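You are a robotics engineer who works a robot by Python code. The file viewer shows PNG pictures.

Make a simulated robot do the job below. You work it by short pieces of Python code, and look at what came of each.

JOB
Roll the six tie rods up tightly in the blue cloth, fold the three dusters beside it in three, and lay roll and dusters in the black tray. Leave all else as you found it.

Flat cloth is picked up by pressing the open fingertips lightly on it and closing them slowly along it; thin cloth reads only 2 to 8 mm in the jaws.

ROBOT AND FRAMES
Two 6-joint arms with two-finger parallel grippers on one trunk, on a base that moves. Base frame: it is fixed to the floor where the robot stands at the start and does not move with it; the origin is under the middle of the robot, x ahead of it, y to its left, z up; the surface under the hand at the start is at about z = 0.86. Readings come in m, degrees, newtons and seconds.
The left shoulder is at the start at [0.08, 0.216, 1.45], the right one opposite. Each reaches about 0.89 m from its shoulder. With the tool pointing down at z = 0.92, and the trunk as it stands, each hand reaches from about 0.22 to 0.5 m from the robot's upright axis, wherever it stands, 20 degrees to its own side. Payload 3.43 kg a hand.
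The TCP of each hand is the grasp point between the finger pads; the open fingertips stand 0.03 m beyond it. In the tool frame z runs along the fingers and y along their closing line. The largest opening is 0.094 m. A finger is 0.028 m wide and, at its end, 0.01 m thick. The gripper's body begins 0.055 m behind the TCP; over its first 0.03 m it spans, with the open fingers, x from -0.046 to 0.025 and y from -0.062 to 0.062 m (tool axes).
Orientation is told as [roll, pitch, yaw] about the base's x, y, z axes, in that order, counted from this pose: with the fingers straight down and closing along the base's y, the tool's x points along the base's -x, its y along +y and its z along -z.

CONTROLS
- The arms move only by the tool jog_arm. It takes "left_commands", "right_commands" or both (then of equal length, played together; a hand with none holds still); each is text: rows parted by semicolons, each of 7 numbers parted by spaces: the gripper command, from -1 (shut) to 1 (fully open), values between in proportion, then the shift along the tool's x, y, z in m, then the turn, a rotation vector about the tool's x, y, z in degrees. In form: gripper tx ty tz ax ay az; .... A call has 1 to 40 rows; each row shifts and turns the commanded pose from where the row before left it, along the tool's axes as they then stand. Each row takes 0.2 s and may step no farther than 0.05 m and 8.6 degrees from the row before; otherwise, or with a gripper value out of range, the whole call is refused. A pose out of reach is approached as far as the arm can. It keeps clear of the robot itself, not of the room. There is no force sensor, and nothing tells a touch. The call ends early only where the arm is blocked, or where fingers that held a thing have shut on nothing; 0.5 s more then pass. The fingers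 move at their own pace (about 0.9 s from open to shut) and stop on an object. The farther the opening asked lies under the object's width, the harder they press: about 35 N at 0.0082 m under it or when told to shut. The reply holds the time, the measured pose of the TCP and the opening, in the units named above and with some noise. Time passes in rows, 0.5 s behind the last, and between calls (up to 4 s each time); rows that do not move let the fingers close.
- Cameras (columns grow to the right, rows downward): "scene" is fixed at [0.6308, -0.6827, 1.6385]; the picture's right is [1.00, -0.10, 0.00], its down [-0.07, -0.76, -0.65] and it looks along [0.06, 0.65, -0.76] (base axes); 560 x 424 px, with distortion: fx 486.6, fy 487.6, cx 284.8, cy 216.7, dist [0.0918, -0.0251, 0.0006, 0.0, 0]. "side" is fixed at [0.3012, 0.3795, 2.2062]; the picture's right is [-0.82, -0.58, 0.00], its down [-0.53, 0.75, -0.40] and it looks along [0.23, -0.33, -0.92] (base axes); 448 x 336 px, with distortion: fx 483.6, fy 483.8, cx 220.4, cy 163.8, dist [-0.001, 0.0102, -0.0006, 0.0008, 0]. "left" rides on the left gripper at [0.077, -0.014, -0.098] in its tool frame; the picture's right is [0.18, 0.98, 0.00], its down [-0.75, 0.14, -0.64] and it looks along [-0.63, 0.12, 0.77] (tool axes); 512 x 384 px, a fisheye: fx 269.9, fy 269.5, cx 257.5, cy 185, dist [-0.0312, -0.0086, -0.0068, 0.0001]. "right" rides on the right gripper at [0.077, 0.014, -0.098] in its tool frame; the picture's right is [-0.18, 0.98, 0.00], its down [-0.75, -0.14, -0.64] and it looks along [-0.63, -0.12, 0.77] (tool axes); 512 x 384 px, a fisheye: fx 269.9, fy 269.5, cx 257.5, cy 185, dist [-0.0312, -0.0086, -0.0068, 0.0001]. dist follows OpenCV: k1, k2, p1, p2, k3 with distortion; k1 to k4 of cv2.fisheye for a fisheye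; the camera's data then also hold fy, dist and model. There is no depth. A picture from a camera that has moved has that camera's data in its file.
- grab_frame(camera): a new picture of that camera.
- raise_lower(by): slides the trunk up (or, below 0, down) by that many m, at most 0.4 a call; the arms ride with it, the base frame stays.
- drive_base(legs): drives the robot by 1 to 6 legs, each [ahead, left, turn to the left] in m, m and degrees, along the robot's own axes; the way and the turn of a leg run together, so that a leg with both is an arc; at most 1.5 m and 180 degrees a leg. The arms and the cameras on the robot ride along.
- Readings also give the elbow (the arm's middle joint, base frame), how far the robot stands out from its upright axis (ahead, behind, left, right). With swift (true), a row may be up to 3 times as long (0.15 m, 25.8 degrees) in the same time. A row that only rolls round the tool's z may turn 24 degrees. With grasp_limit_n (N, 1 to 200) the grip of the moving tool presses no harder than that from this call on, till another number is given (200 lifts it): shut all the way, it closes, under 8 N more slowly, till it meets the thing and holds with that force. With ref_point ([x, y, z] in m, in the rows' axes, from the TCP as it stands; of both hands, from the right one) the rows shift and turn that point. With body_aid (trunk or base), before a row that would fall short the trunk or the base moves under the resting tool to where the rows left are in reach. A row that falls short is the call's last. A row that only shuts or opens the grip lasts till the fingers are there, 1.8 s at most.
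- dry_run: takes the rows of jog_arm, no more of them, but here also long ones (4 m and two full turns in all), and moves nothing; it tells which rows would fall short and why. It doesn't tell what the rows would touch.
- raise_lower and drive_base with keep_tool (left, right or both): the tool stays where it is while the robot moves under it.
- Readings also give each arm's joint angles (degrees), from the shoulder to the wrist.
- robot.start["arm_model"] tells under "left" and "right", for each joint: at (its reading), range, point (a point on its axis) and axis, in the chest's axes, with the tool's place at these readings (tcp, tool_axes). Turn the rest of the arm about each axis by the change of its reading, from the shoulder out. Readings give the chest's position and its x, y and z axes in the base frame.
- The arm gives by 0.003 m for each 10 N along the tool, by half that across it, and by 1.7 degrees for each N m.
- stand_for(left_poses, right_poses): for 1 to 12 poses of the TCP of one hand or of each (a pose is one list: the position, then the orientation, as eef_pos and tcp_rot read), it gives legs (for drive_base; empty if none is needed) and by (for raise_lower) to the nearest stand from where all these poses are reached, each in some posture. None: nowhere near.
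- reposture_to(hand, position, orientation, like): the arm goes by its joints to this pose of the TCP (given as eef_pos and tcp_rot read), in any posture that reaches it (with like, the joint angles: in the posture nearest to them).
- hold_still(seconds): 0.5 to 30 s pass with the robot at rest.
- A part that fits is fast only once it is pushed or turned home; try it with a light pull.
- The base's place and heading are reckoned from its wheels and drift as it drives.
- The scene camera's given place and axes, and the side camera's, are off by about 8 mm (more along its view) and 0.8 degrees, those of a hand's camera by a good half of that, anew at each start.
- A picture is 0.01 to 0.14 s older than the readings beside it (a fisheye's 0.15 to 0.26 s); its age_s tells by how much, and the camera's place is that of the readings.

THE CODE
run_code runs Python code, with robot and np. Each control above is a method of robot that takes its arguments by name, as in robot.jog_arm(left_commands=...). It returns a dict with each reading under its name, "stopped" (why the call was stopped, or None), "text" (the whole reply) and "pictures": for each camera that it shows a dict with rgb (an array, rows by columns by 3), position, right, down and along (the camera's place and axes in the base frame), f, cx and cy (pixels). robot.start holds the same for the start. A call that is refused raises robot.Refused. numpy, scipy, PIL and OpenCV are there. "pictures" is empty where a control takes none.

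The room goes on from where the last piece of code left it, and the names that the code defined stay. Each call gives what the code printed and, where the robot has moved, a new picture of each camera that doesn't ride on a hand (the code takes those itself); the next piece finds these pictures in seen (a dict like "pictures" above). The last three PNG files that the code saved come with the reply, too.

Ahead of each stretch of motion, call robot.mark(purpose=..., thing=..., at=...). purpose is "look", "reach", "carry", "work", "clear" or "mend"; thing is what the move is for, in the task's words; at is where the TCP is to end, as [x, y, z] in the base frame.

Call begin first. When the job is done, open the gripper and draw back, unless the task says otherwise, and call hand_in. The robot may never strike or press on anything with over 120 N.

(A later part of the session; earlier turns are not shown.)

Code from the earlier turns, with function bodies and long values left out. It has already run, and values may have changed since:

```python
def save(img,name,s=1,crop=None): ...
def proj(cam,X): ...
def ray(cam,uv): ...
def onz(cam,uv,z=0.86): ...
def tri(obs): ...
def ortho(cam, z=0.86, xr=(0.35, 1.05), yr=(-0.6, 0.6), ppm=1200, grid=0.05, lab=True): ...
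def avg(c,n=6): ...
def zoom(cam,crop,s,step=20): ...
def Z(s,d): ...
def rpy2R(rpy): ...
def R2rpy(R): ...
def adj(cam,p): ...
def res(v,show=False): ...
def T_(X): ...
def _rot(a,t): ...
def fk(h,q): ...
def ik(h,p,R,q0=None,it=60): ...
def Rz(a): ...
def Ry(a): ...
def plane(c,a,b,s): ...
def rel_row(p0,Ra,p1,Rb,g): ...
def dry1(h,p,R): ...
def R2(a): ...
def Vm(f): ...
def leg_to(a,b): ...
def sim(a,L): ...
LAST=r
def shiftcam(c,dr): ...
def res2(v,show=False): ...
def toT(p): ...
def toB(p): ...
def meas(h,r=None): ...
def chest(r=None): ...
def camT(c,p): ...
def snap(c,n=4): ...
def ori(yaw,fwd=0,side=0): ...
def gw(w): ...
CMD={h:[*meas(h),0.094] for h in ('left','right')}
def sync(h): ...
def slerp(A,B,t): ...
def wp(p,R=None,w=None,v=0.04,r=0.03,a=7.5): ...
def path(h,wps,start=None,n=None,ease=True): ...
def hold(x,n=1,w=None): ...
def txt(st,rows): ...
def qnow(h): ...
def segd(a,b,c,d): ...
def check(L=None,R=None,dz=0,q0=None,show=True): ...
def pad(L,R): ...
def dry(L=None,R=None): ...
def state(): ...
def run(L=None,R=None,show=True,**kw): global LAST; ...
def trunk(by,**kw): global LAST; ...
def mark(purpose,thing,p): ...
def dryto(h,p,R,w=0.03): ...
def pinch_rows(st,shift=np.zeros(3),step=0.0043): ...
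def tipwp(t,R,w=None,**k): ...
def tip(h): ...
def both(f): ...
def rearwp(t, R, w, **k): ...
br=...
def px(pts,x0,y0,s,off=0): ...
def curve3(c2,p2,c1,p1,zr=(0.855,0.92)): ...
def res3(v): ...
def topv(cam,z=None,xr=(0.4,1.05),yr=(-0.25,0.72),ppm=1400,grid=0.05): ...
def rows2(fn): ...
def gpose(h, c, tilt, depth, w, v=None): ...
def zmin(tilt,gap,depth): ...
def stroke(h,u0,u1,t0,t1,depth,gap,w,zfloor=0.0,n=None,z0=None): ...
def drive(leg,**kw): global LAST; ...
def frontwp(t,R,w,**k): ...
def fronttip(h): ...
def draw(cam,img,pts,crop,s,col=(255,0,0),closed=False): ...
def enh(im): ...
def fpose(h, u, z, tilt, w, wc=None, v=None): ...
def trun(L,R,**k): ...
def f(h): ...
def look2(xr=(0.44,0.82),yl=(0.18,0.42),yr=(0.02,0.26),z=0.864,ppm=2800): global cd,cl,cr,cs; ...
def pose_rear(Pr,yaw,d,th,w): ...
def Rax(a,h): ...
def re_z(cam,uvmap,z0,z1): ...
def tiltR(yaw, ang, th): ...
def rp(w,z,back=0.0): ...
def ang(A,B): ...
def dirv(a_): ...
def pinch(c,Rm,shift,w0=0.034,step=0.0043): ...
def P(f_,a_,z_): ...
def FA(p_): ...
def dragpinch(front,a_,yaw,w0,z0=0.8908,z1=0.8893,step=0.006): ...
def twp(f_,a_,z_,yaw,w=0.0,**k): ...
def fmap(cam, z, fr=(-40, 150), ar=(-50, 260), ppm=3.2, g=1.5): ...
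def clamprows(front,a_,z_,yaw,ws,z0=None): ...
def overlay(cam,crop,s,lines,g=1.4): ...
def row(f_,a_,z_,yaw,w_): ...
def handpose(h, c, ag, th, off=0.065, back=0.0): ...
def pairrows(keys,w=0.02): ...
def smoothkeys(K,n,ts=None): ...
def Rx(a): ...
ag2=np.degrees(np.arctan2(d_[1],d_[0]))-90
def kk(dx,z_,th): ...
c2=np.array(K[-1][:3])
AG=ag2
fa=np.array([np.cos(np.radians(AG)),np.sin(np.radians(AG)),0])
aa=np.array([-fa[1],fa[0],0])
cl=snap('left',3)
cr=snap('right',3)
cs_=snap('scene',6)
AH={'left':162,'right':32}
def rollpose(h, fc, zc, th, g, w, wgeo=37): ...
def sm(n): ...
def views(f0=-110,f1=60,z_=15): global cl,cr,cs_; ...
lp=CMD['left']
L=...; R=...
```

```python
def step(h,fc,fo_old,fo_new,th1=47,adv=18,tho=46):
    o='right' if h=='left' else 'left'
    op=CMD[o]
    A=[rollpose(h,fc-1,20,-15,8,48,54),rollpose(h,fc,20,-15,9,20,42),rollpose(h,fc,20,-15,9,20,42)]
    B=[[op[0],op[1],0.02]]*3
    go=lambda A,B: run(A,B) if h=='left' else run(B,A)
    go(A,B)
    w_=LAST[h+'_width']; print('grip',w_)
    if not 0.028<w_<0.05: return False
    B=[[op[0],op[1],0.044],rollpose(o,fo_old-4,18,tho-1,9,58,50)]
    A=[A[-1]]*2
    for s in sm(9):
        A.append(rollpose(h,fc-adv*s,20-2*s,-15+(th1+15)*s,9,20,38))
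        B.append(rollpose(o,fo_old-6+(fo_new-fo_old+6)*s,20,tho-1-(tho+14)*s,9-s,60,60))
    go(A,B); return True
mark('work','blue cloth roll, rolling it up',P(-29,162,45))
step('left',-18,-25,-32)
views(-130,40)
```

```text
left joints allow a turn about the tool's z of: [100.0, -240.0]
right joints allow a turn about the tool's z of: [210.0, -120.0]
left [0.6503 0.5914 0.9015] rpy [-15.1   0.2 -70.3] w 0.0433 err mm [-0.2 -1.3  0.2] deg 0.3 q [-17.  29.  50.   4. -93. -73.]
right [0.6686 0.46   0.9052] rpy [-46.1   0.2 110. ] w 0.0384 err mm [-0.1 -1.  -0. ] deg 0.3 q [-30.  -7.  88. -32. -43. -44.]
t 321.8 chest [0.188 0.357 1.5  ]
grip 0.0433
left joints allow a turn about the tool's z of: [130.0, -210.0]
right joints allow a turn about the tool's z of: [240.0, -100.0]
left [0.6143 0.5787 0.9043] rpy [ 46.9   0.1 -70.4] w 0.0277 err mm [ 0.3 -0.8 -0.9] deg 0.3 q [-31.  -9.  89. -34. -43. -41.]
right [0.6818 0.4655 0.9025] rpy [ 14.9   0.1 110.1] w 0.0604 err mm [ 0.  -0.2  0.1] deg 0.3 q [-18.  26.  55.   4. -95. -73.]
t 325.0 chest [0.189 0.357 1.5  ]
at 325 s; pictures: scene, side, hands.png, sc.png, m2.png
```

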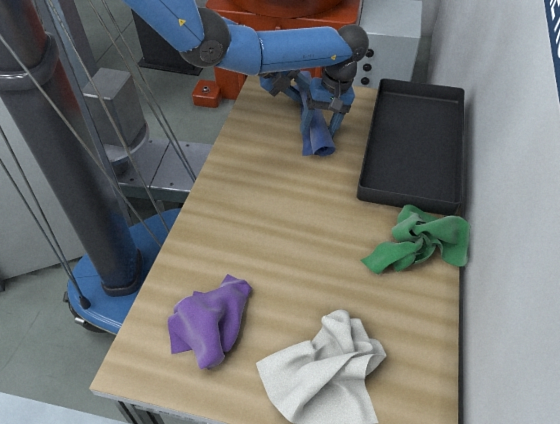

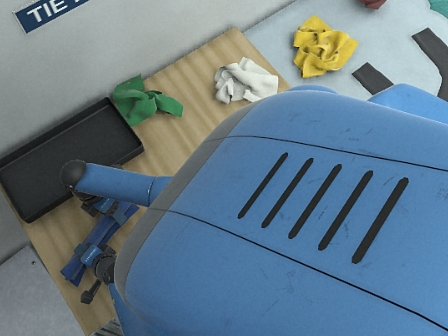

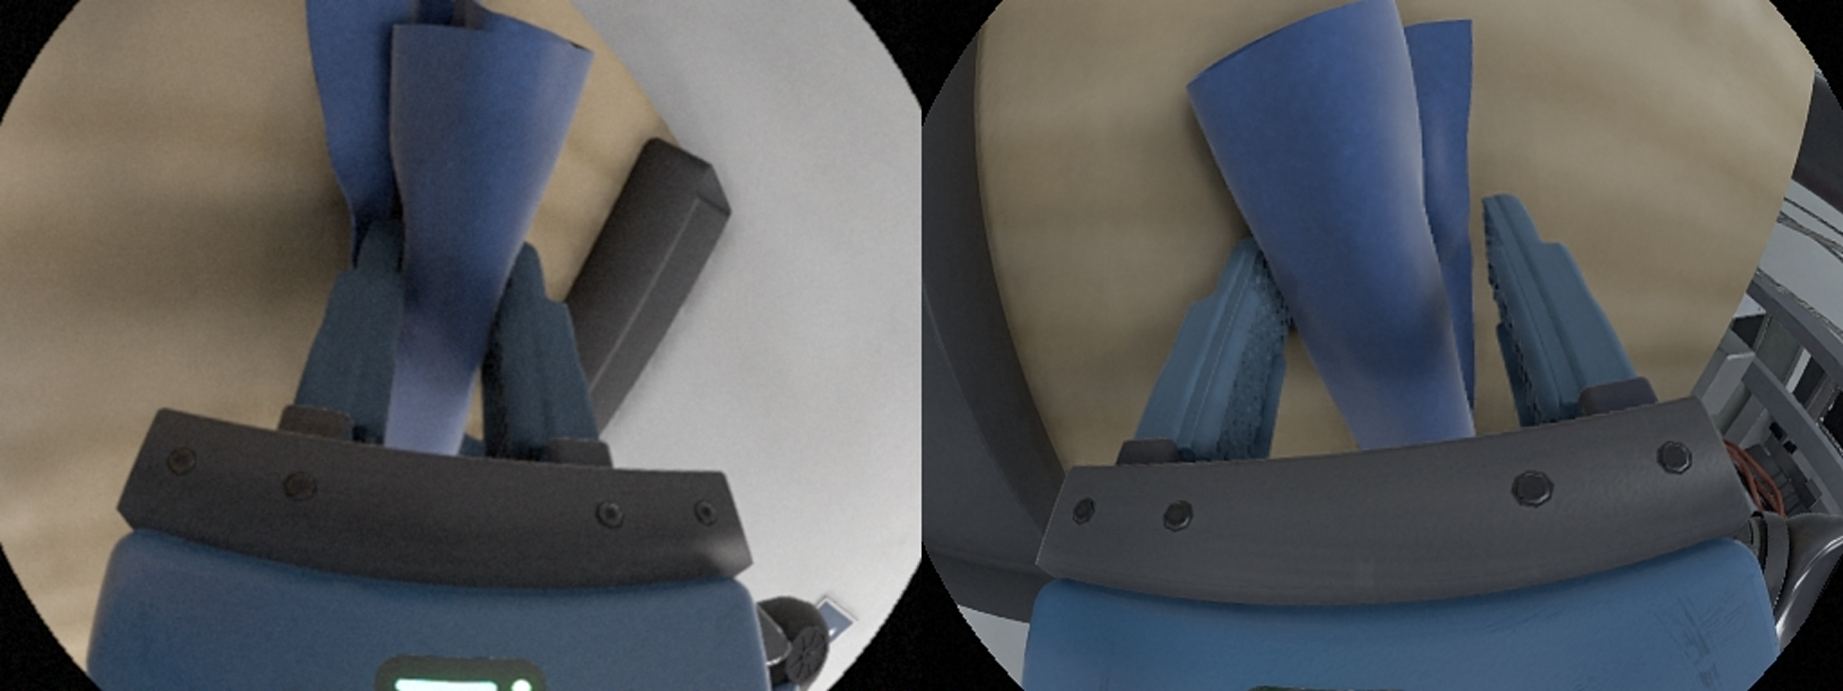

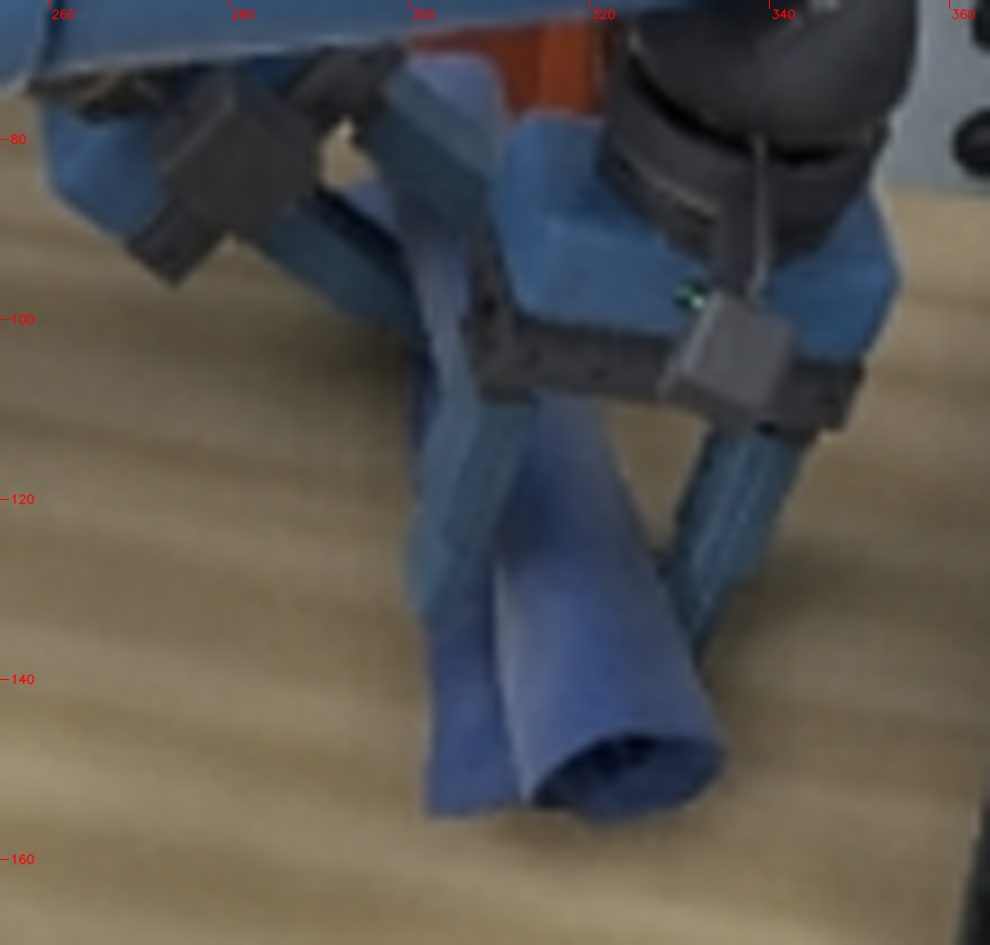

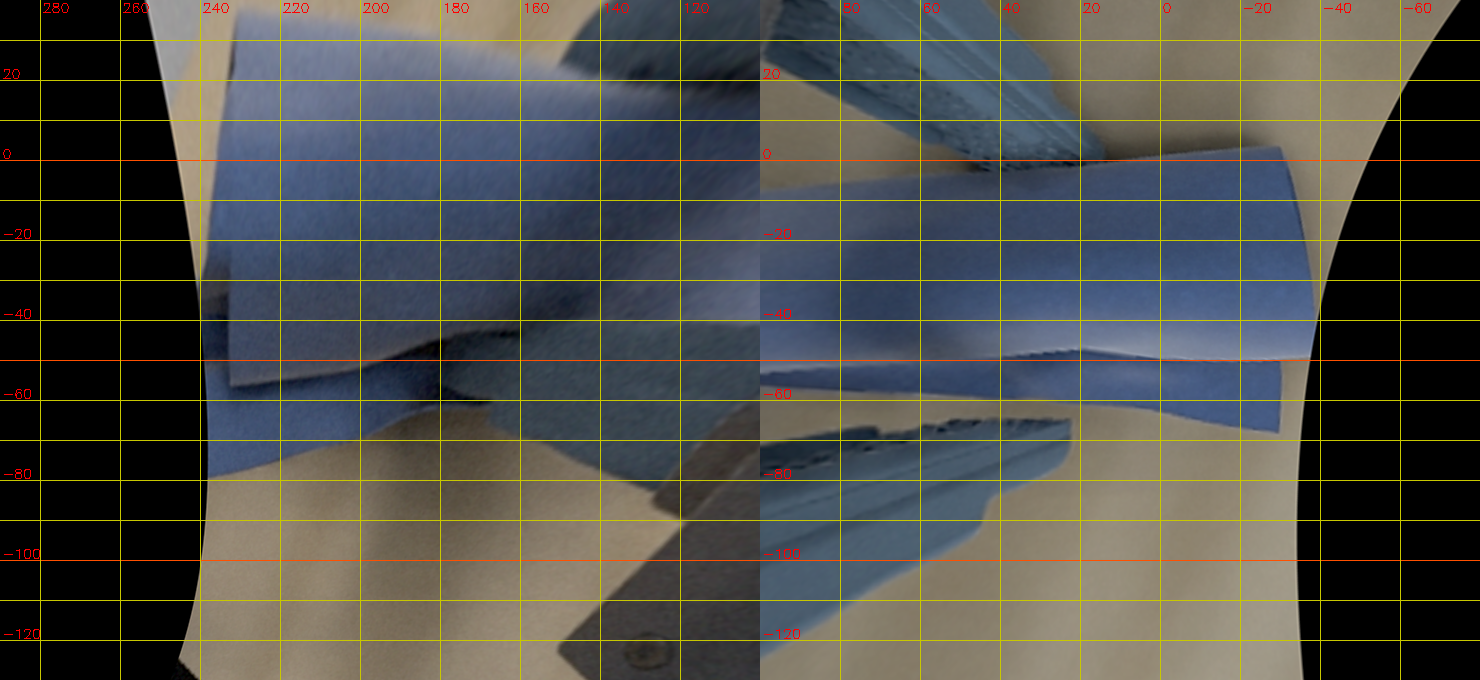

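```python
mark('work','blue cloth roll, rolling it up',P(-39,32,45))
step('right',-27,-36,-42,th1=50,adv=19,tho=47)
views(-140,30)
```

```text
left joints allow a turn about the tool's z of: [130.0, -210.0]
right joints allow a turn about the tool's z of: [240.0, -100.0]
left [0.6142 0.5787 0.9046] rpy [ 46.8   0.1 -70.4] w 0.0277 err mm [ 0.2 -0.8 -0.6] deg 0.4 q [-31.  -9.  89. -34. -43. -42.]
right [0.6868 0.4667 0.901 ] rpy [ 15.    0.  110.1] w 0.0448 err mm [ 0.7 -0.6 -0.3] deg 0.2 q [-18.  27.  53.   4. -94. -73.]
t 326.1 chest [0.188 0.357 1.5  ]
grip 0.0448
Traceback (most recent call last):
  File "code146", line 3, in <module>
    step('right',-27,-36,-42,th1=50,adv=19,tho=47)
    ~~~~^^^^^^^^^^^^^^^^^^^^^^^^^^^^^^^^^^^^^^^^^^
  File "code145", line 16, in step
    go(A,B); return True
    ~~^^^^^
  File "code145", line 7, in <lambda>
    go=lambda A,B: run(A,B) if h=='left' else run(B,A)
                                              ~~~^^^^^
  File "code13", line 98, in run
    LAST=robot.jog_arm(**k,**kw)
Refused: row 7 steps farther than a row can; nothing moved
at 326 s; pictures: scene, side
```

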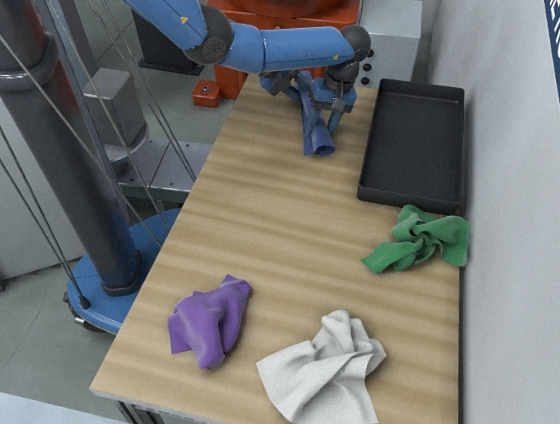

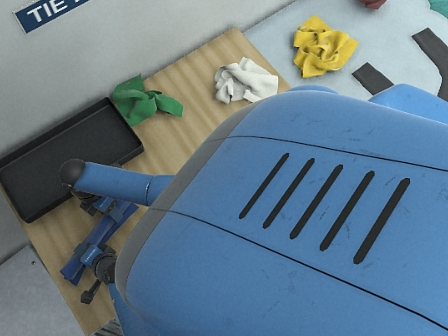

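```python
for h in ('left','right'): print(h,np.round((CMD[h][0]-meas(h)[0])*1000,1))
def turn(h,fc,fo_old,fo_new,th1=47,adv=18,tho=46,n=10,tho1=-15):
    o='right' if h=='left' else 'left'
    op=CMD[o]
    B=[[op[0],op[1],0.040],rollpose(o,fo_old-4,18,tho-1,9,58,48)]
    A=[list(CMD[h])]*2
    for s in sm(n):
        A.append(rollpose(h,fc-adv*s,20-2*s,-15+(th1+15)*s,9,20,38))
        B.append(rollpose(o,fo_old-6+(fo_new-fo_old+6)*s,20,tho-1-(tho-1-tho1)*s,9-s,60,60))
    return run(A,B) if h=='left' else run(B,A)
turn('right',-27,-36,-42,th1=50,adv=19,tho=47)
views(-140,30)
```

```text
left [-0.2  0.8  0.6]
right [-0.7  0.6  0.3]
left joints allow a turn about the tool's z of: [100.0, -240.0]
right joints allow a turn about the tool's z of: [200.0, -130.0]
left [0.6278 0.5833 0.9027] rpy [-15.    0.  -70.4] w 0.0597 err mm [-0.3 -1.3  0.3] deg 0.3 q [-18.  23.  59.   5. -96. -72.]
right [0.6478 0.4527 0.9048] rpy [-50.1   0.1 109.9] w 0.0384 err mm [-0.3 -0.8 -0.3] deg 0.1 q [-34. -11.  89. -40. -41. -35.]
t 331.0 chest [0.188 0.357 1.5  ]
at 331 s; pictures: scene, side, hands.png, sc.png, m2.png
```

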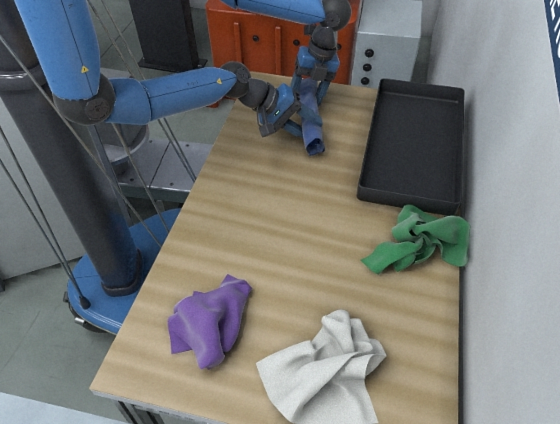

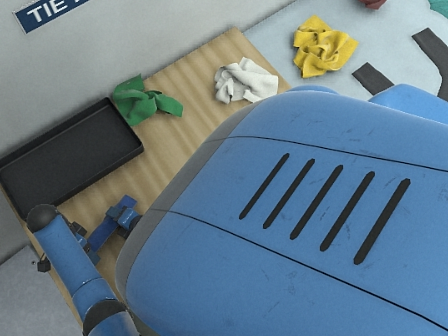

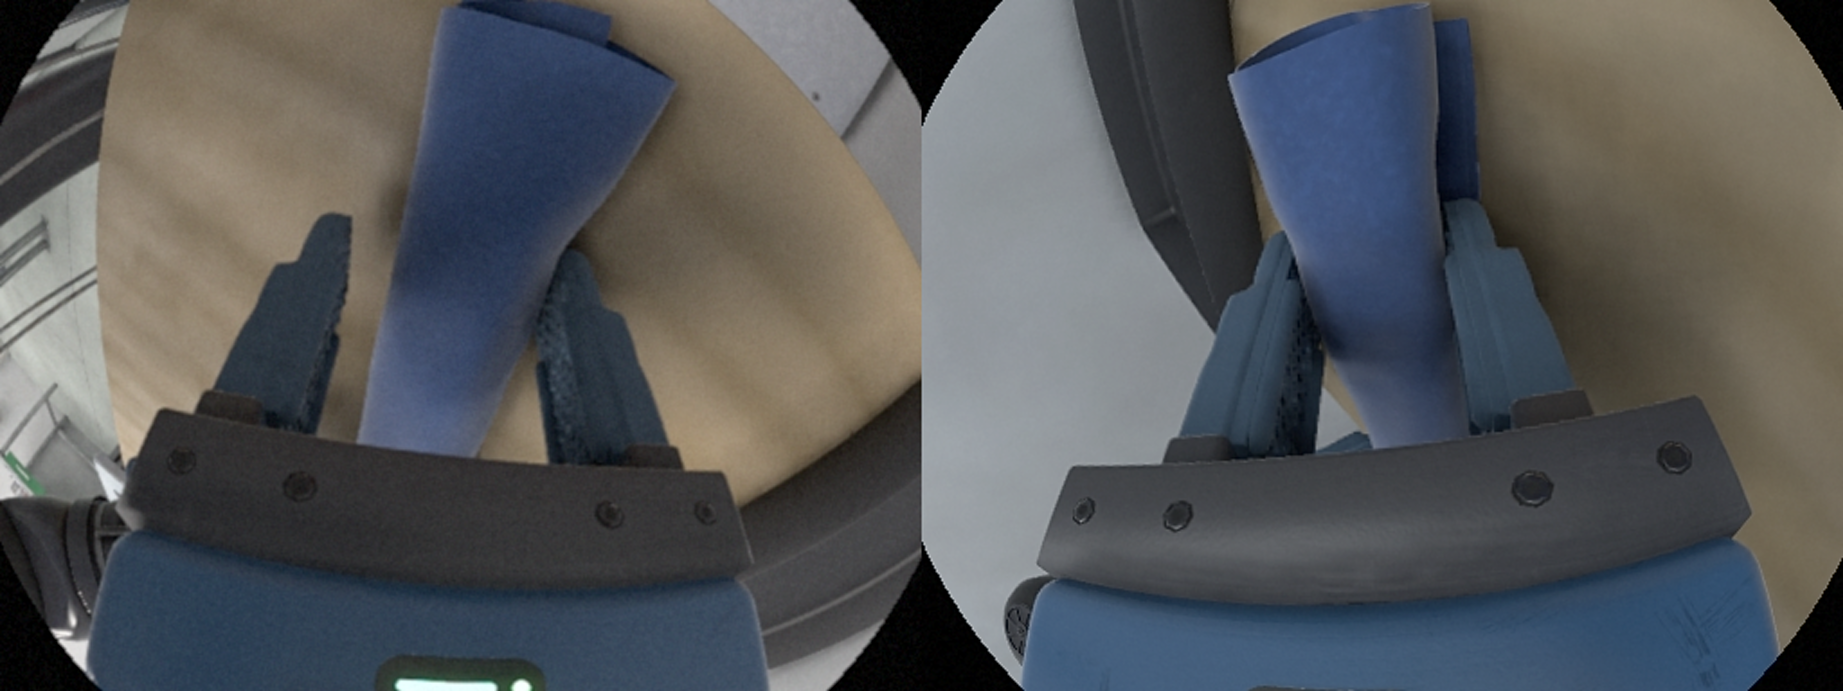

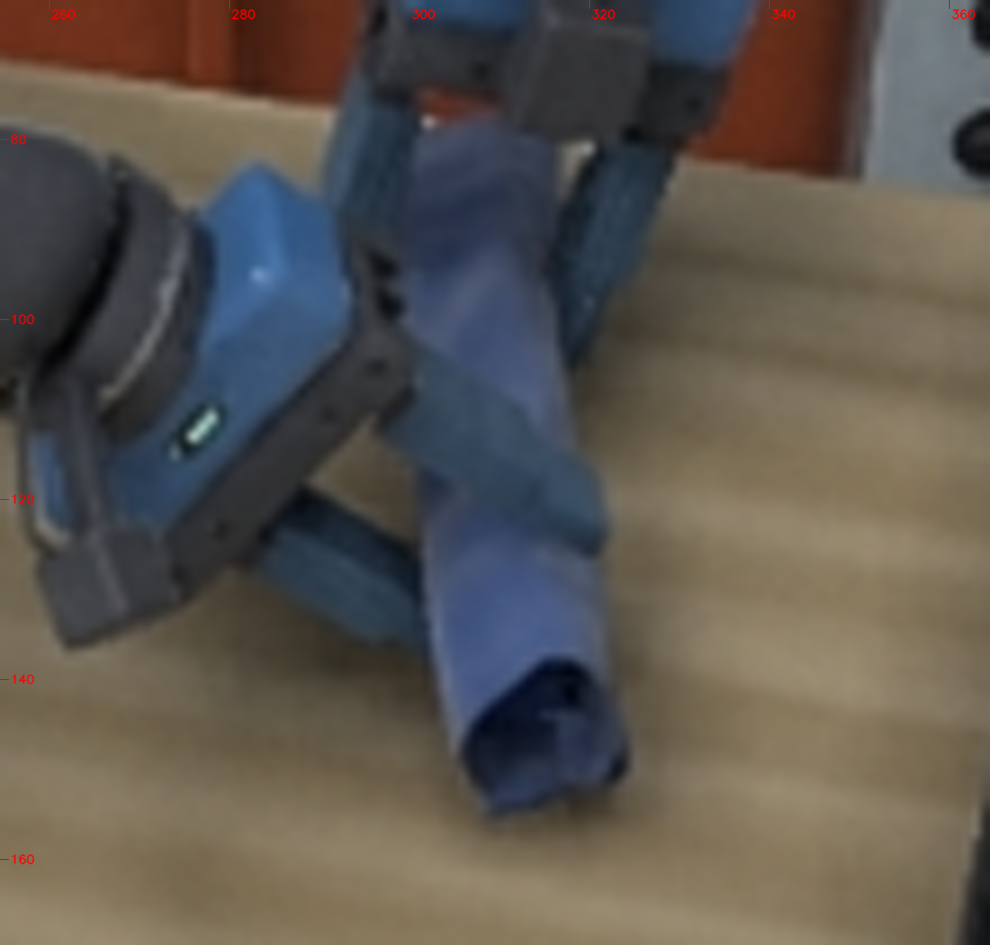

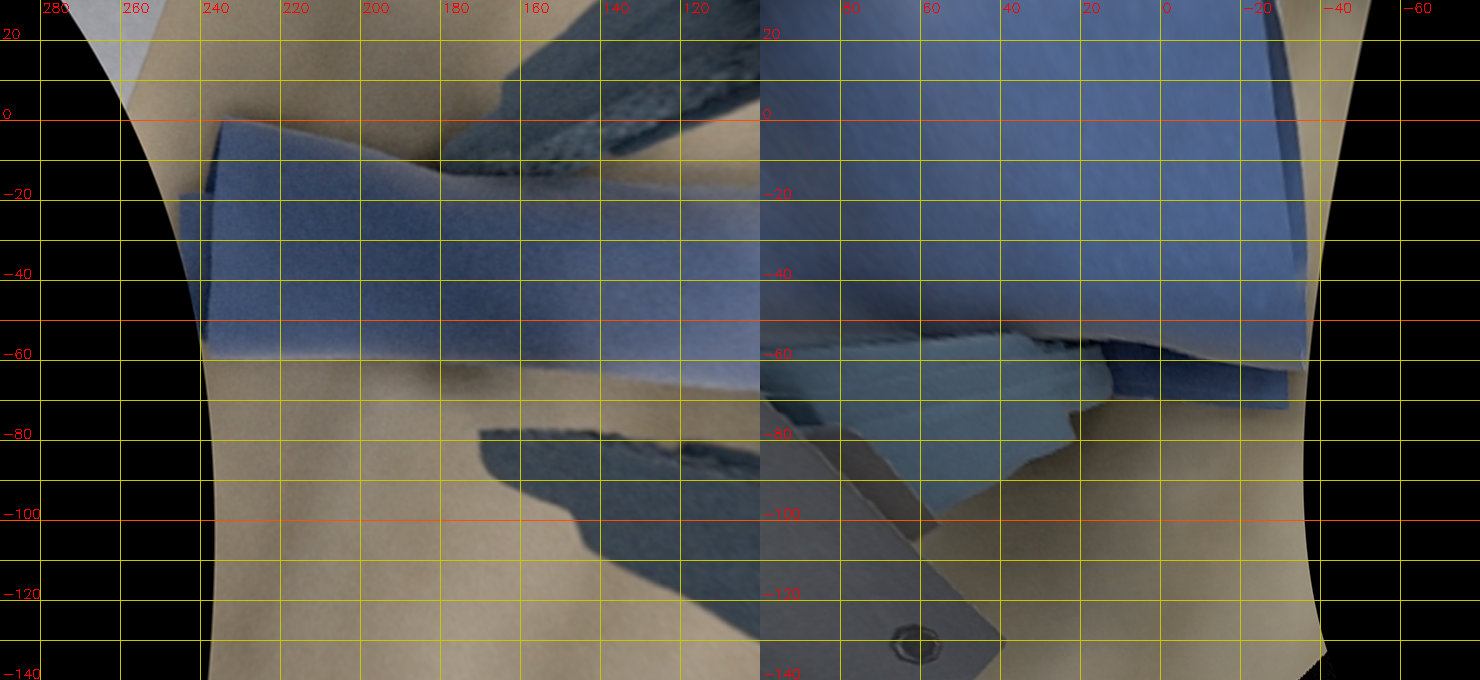

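```python
mark('work','blue cloth roll, seam underneath',P(-46,162,42))
op=CMD['right']
L=[rollpose('left',-39,19,-15,8,50,54),rollpose('left',-38,19,-15,9,20,44),rollpose('left',-38,19,-15,9,20,44)]
R=[[op[0],op[1],0.02]]*3
r=run(L,R)
R=[[op[0],op[1],0.044],rollpose('right',-50,18,49,9,60,50)]
L=[L[-1]]*2
for s in sm(6):
    L.append(rollpose('left',-38-9*s,19-1.5*s,-15+27*s,9,20,42))
    R.append(rollpose('right',-54-8*s,20+30*s*s,49-36*s,9,64,62))
L+=[rollpose('left',-47,17.5,12,9,50,42),rollpose('left',-47,21,12,9,64,60)]
R+=[rollpose('right',-64,66,8,9,64,62),rollpose('right',-66,80,4,9,64,62)]
L+=[rollpose('left',-50,38,9,9,64,60),rollpose('left',-55,62,4,9,64,60),rollpose('left',-60,80,0,9,64,60)]
R+=[rollpose('right',-66,86,0,9,64,62)]*3
check(L,R)
r=trun(L[:8],R[:8])
mark('clear','blue cloth roll',P(-60,162,101))
r=trun(L[8:],R[8:])
views(-140,30)
```

```text
left joints allow a turn about the tool's z of: [100.0, -240.0]
right joints allow a turn about the tool's z of: [200.0, -130.0]
left [0.6312 0.5854 0.9   ] rpy [-15.   0. -70.] w 0.0441 err mm [-0.4 -0.5 -0.3] deg 0.1 q [-18.  24.  57.   5. -95. -72.]
right [0.6479 0.4526 0.9047] rpy [-50.    0.1 109.9] w 0.0384 err mm [-0.1 -1.  -0.4] deg 0.1 q [-33. -11.  89. -40. -41. -35.]
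t 332.3 chest [0.188 0.357 1.5  ]
left n 13 margins [ 84.  71.  54. 159.  15. 100.] bad [] maxstep 9 q end [ -21.   10.   90.   -0. -100.  -69.]
right n 13 margins [ 73.  55.  53. 124.  14. 104.] bad [] maxstep 8 q end [ -22.    9.   92.   -0. -101.  -68.]
arm clearance 0.026 at row 12
left joints allow a turn about the tool's z of: [100.0, -230.0]
right joints allow a turn about the tool's z of: [150.0, -100.0]
left [0.6135 0.5788 0.8995] rpy [ 11.8  -0.1 -70. ] w 0.0376 err mm [-0.5 -0.6  0.5] deg 0.3 q [-23.   5.  84.  -5. -78. -66.]
right [0.6427 0.4511 0.9319] rpy [-13.2  -0.1 110. ] w 0.0642 err mm [-1.  -0.9  0.4] deg 0.3 q [-24.   2.  94.  -5. -83. -66.]
t 334.8 chest [0.188 0.357 1.5  ]
left joints allow a turn about the tool's z of: [100.0, -240.0]
right joints allow a turn about the tool's z of: [240.0, -100.0]
left [0.6054 0.5759 0.9624] rpy [  0.1   0.  -70. ] w 0.0635 err mm [-0.4 -0.7  0.4] deg 0.2 q [ -21.    9.   91.   -0. -100.  -69.]
right [0.6445 0.4512 0.9678] rpy [ -0.3  -0.1 109.9] w 0.0642 err mm [ 0.1 -1.1 -0.2] deg 0.3 q [ -22.    9.   93.    0. -101.  -69.]
t 336.5 chest [0.188 0.356 1.5  ]
at 337 s; pictures: scene, side, hands.png, sc.png, m2.png
```

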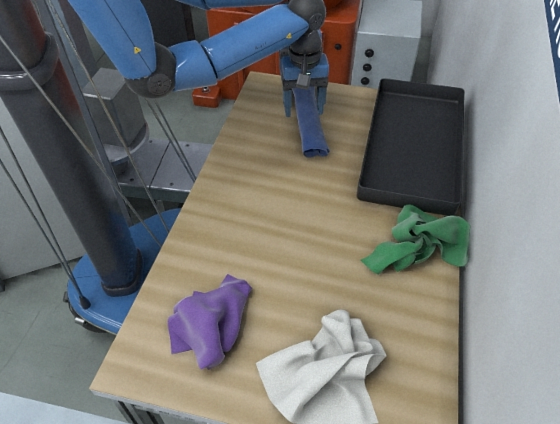

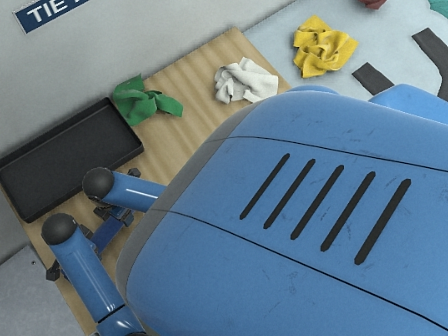

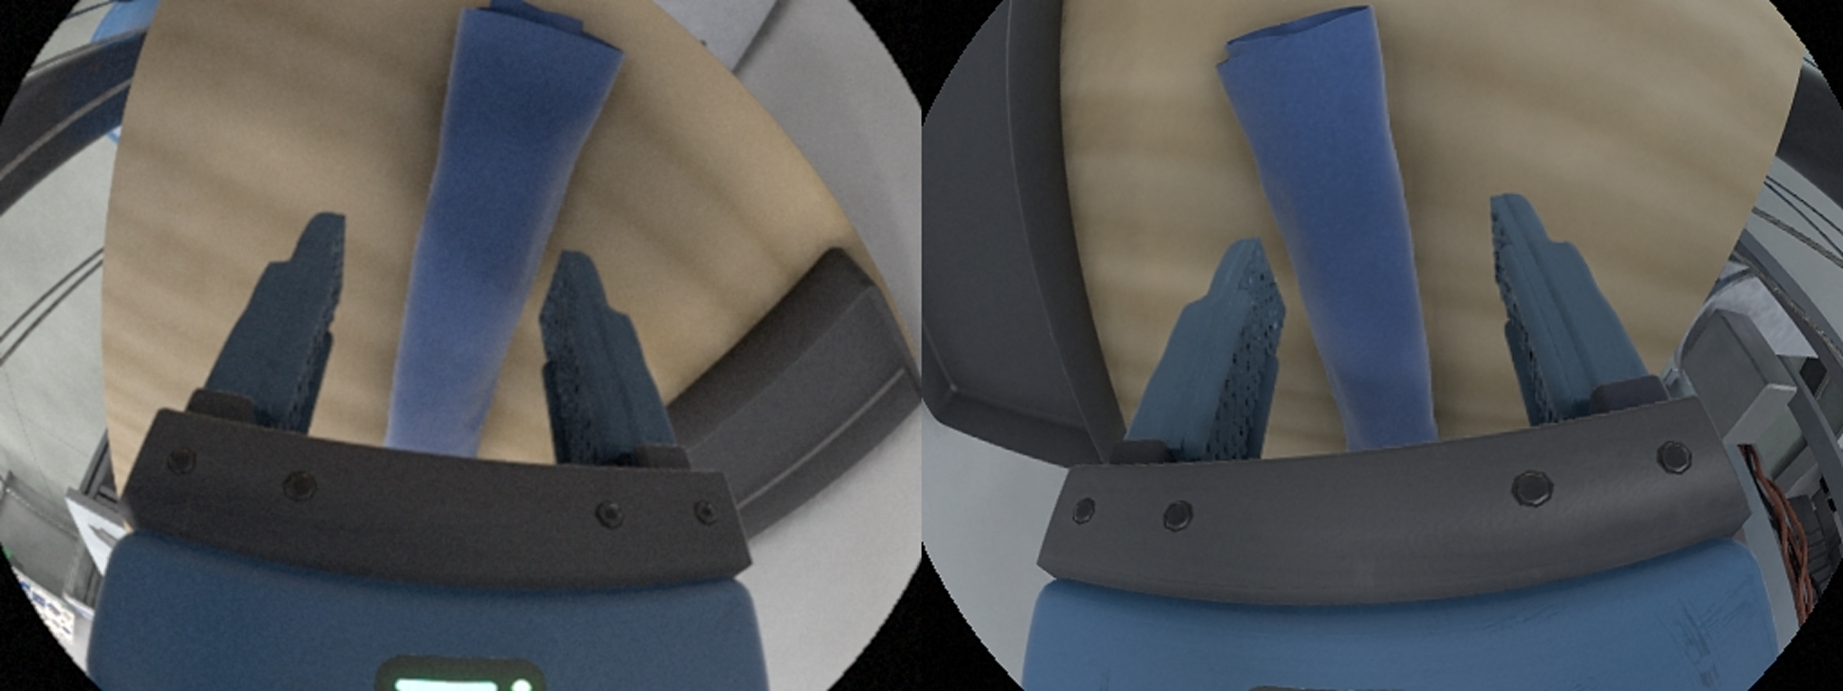

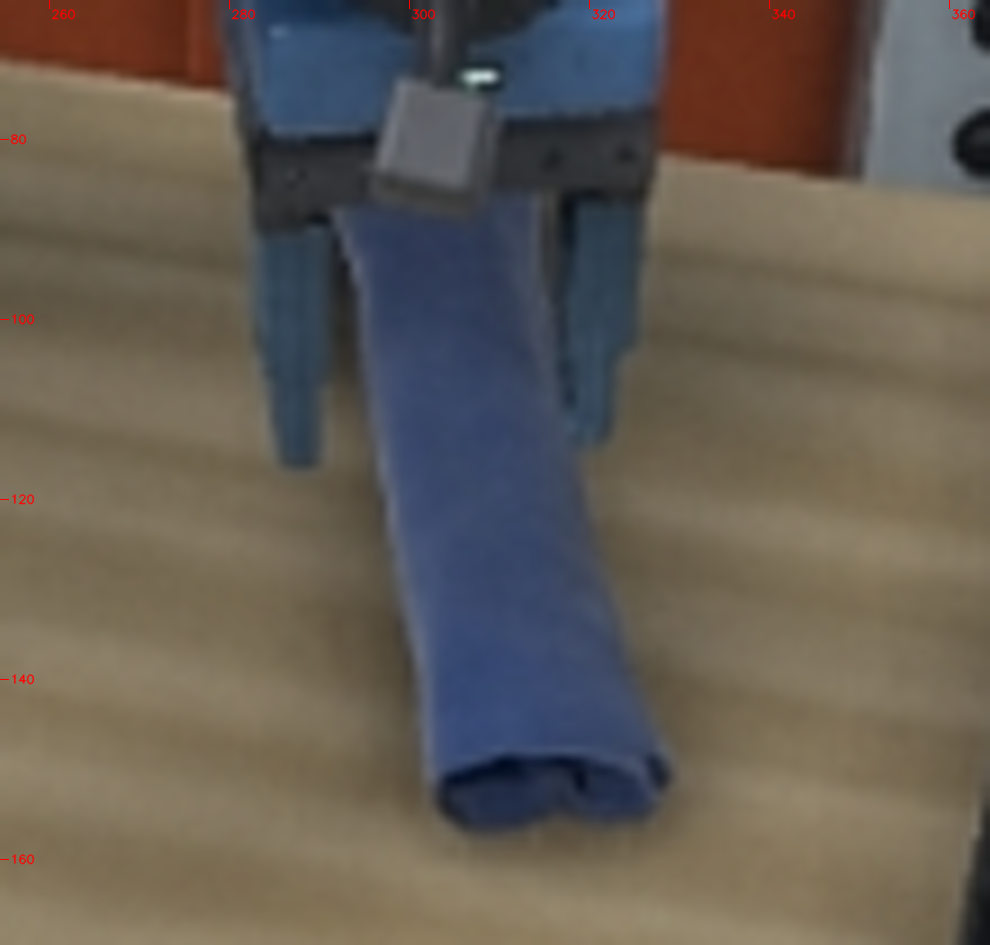

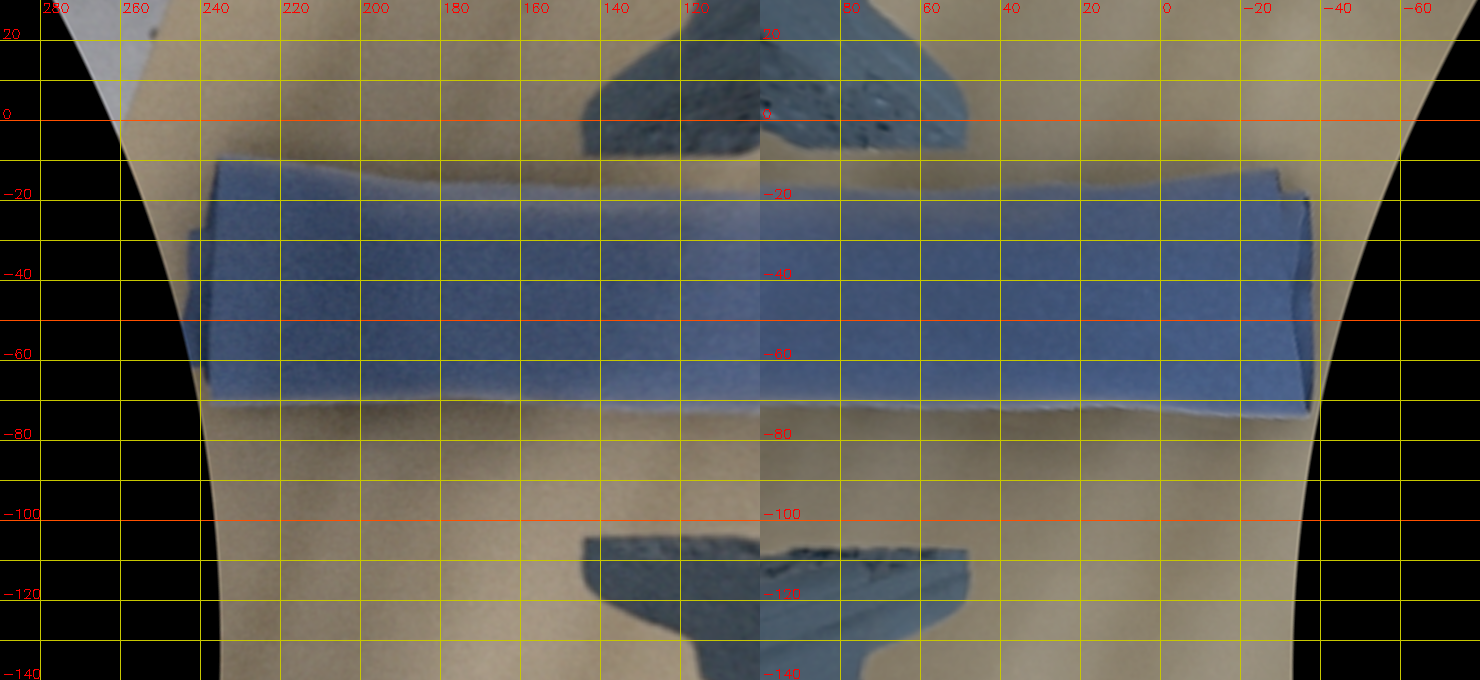

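```python
ROLL=dict(c=P(-44,99,0).copy(),ag=AG); print(ROLL)
S=snap('scene',12); D=snap('side',12)
save(zoom(S,(350,190,480,290),11),'g.png')
save(zoom(S,(245,300,400,424),9),'w.png')
save(zoom(S,(155,262,270,380),10),'p.png')
```

```text
{'c': array([0.6423, 0.5227, 0.861 ]), 'ag': np.float64(19.859918675237452)}
at 337 s; pictures: g.png, w.png, p.png
```

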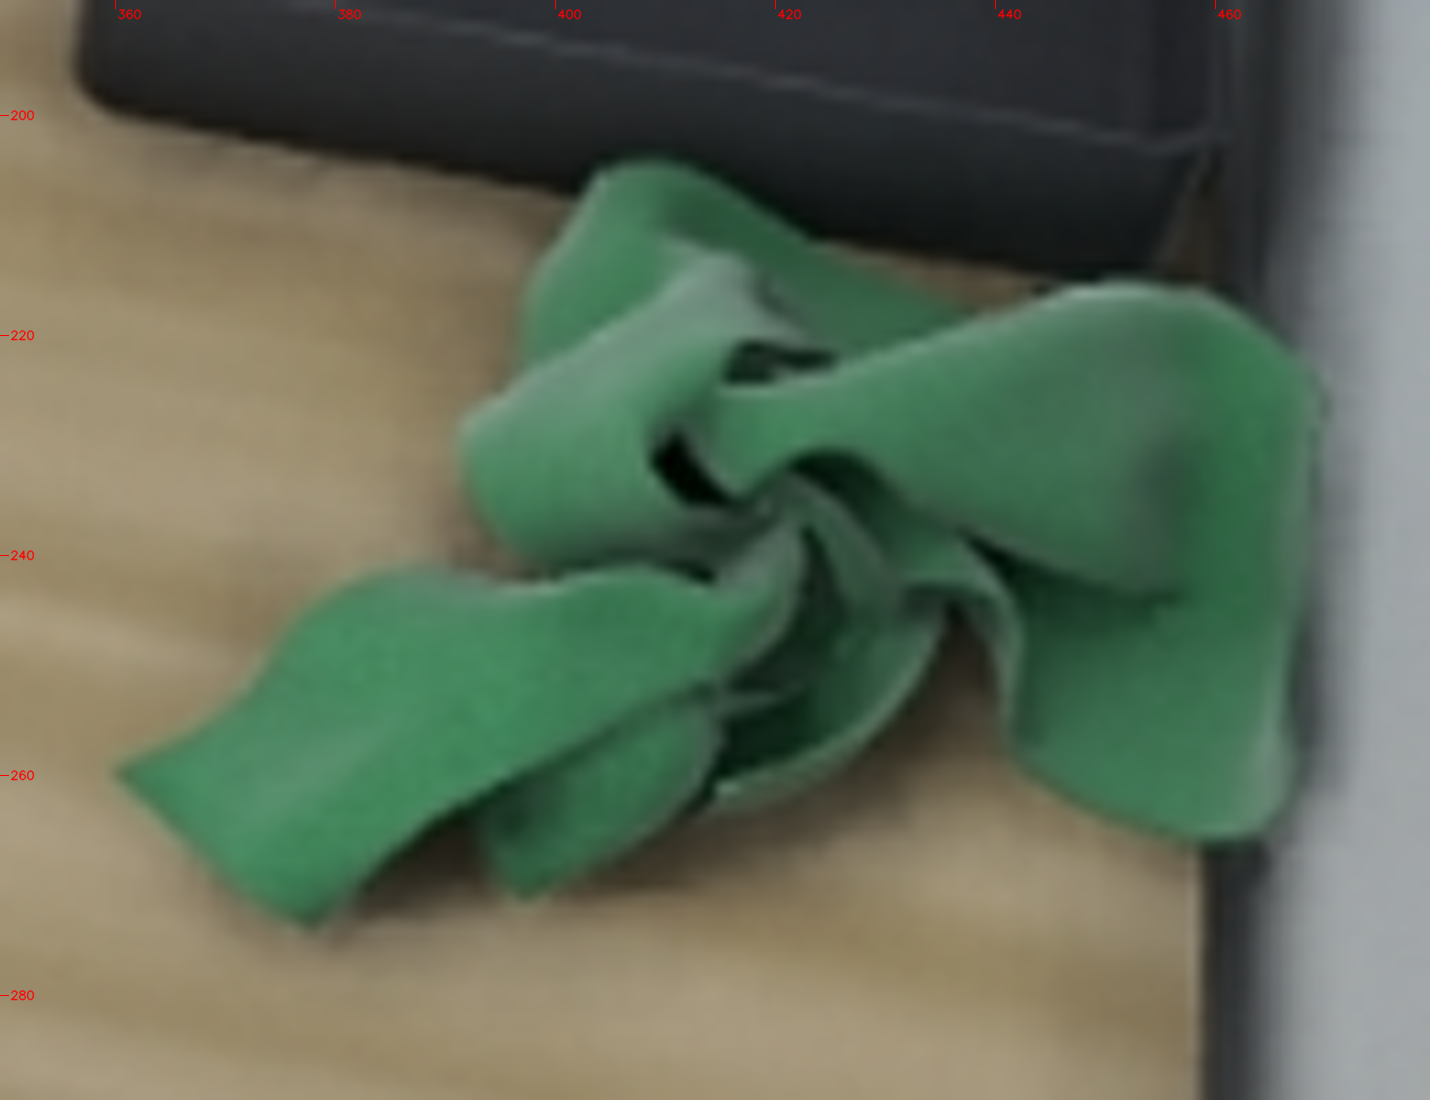

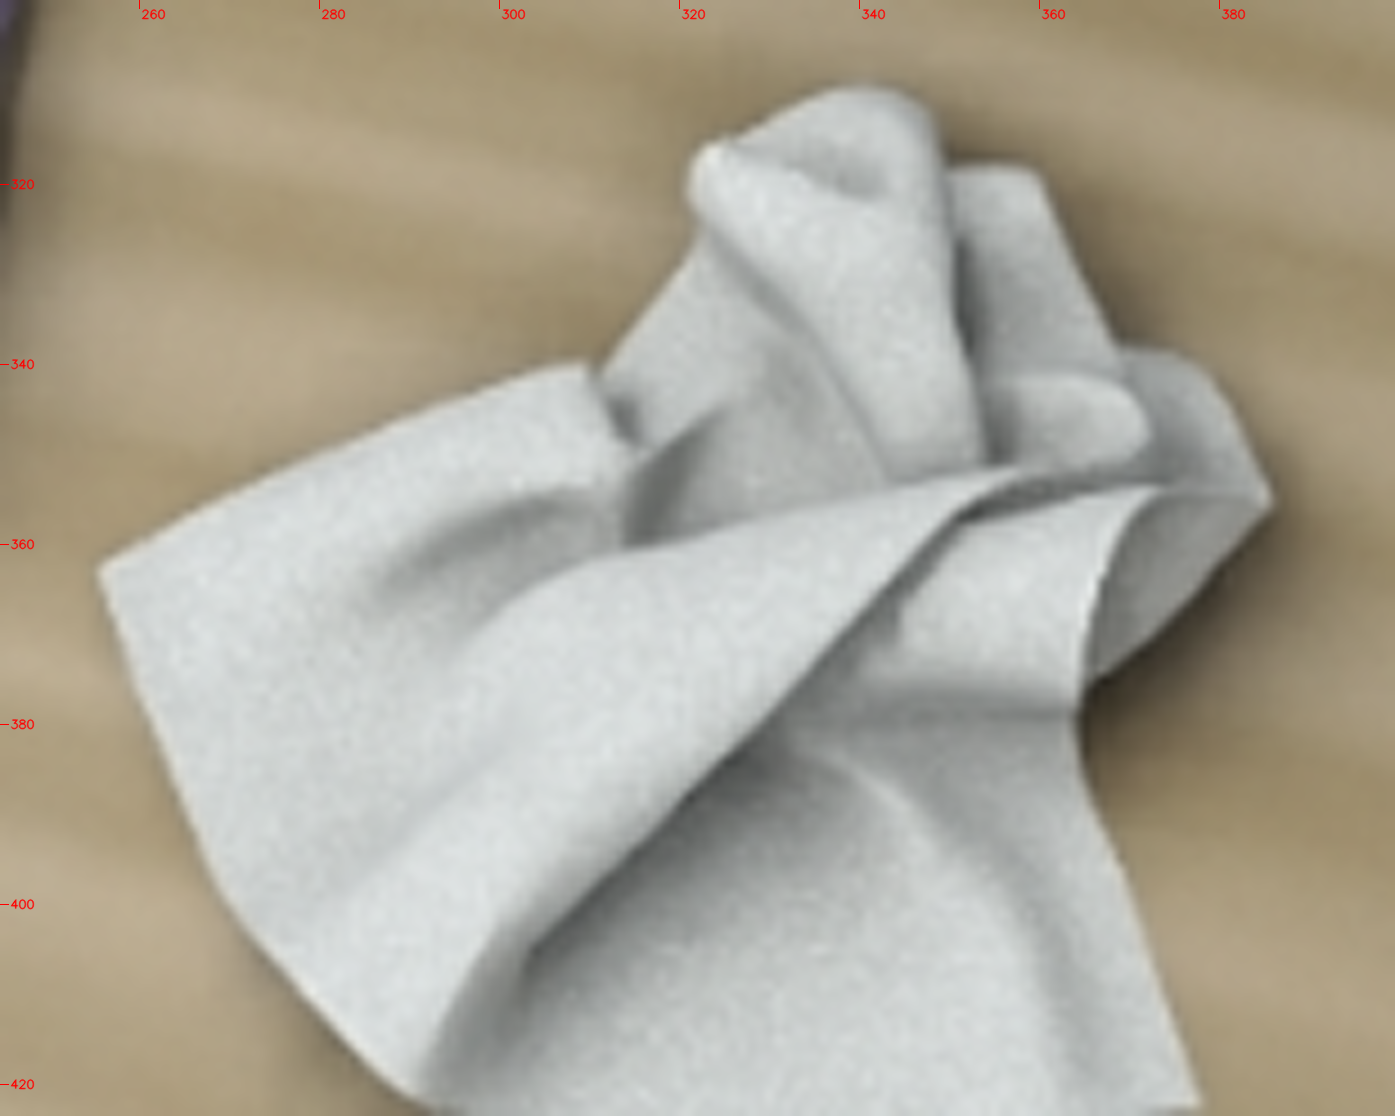

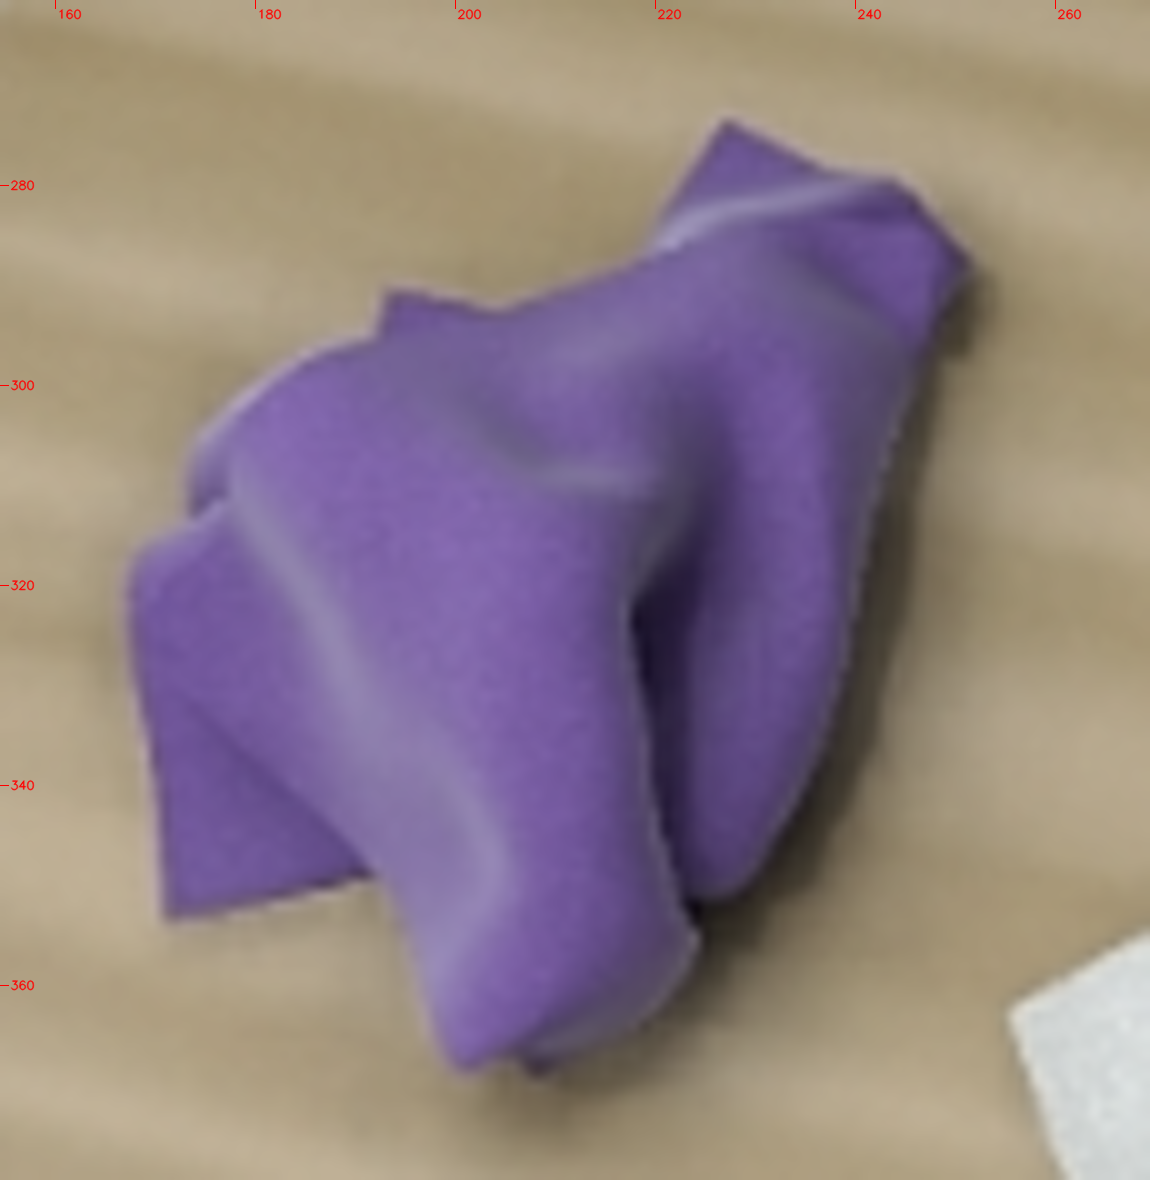

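```python
save(zoom(D,(100,65,195,135),14),'g2.png')
save(zoom(D,(205,45,290,115),14),'w2.png')
t1=topv(S,0.865,(0.42,1.05),(-0.26,0.32),1500)
t2=topv(D,0.865,(0.42,1.05),(-0.26,0.32),1500)
save(np.hstack([t1,t2]),'t.png')
```

```text
at 337 s; pictures: g2.png, w2.png, t.png
```

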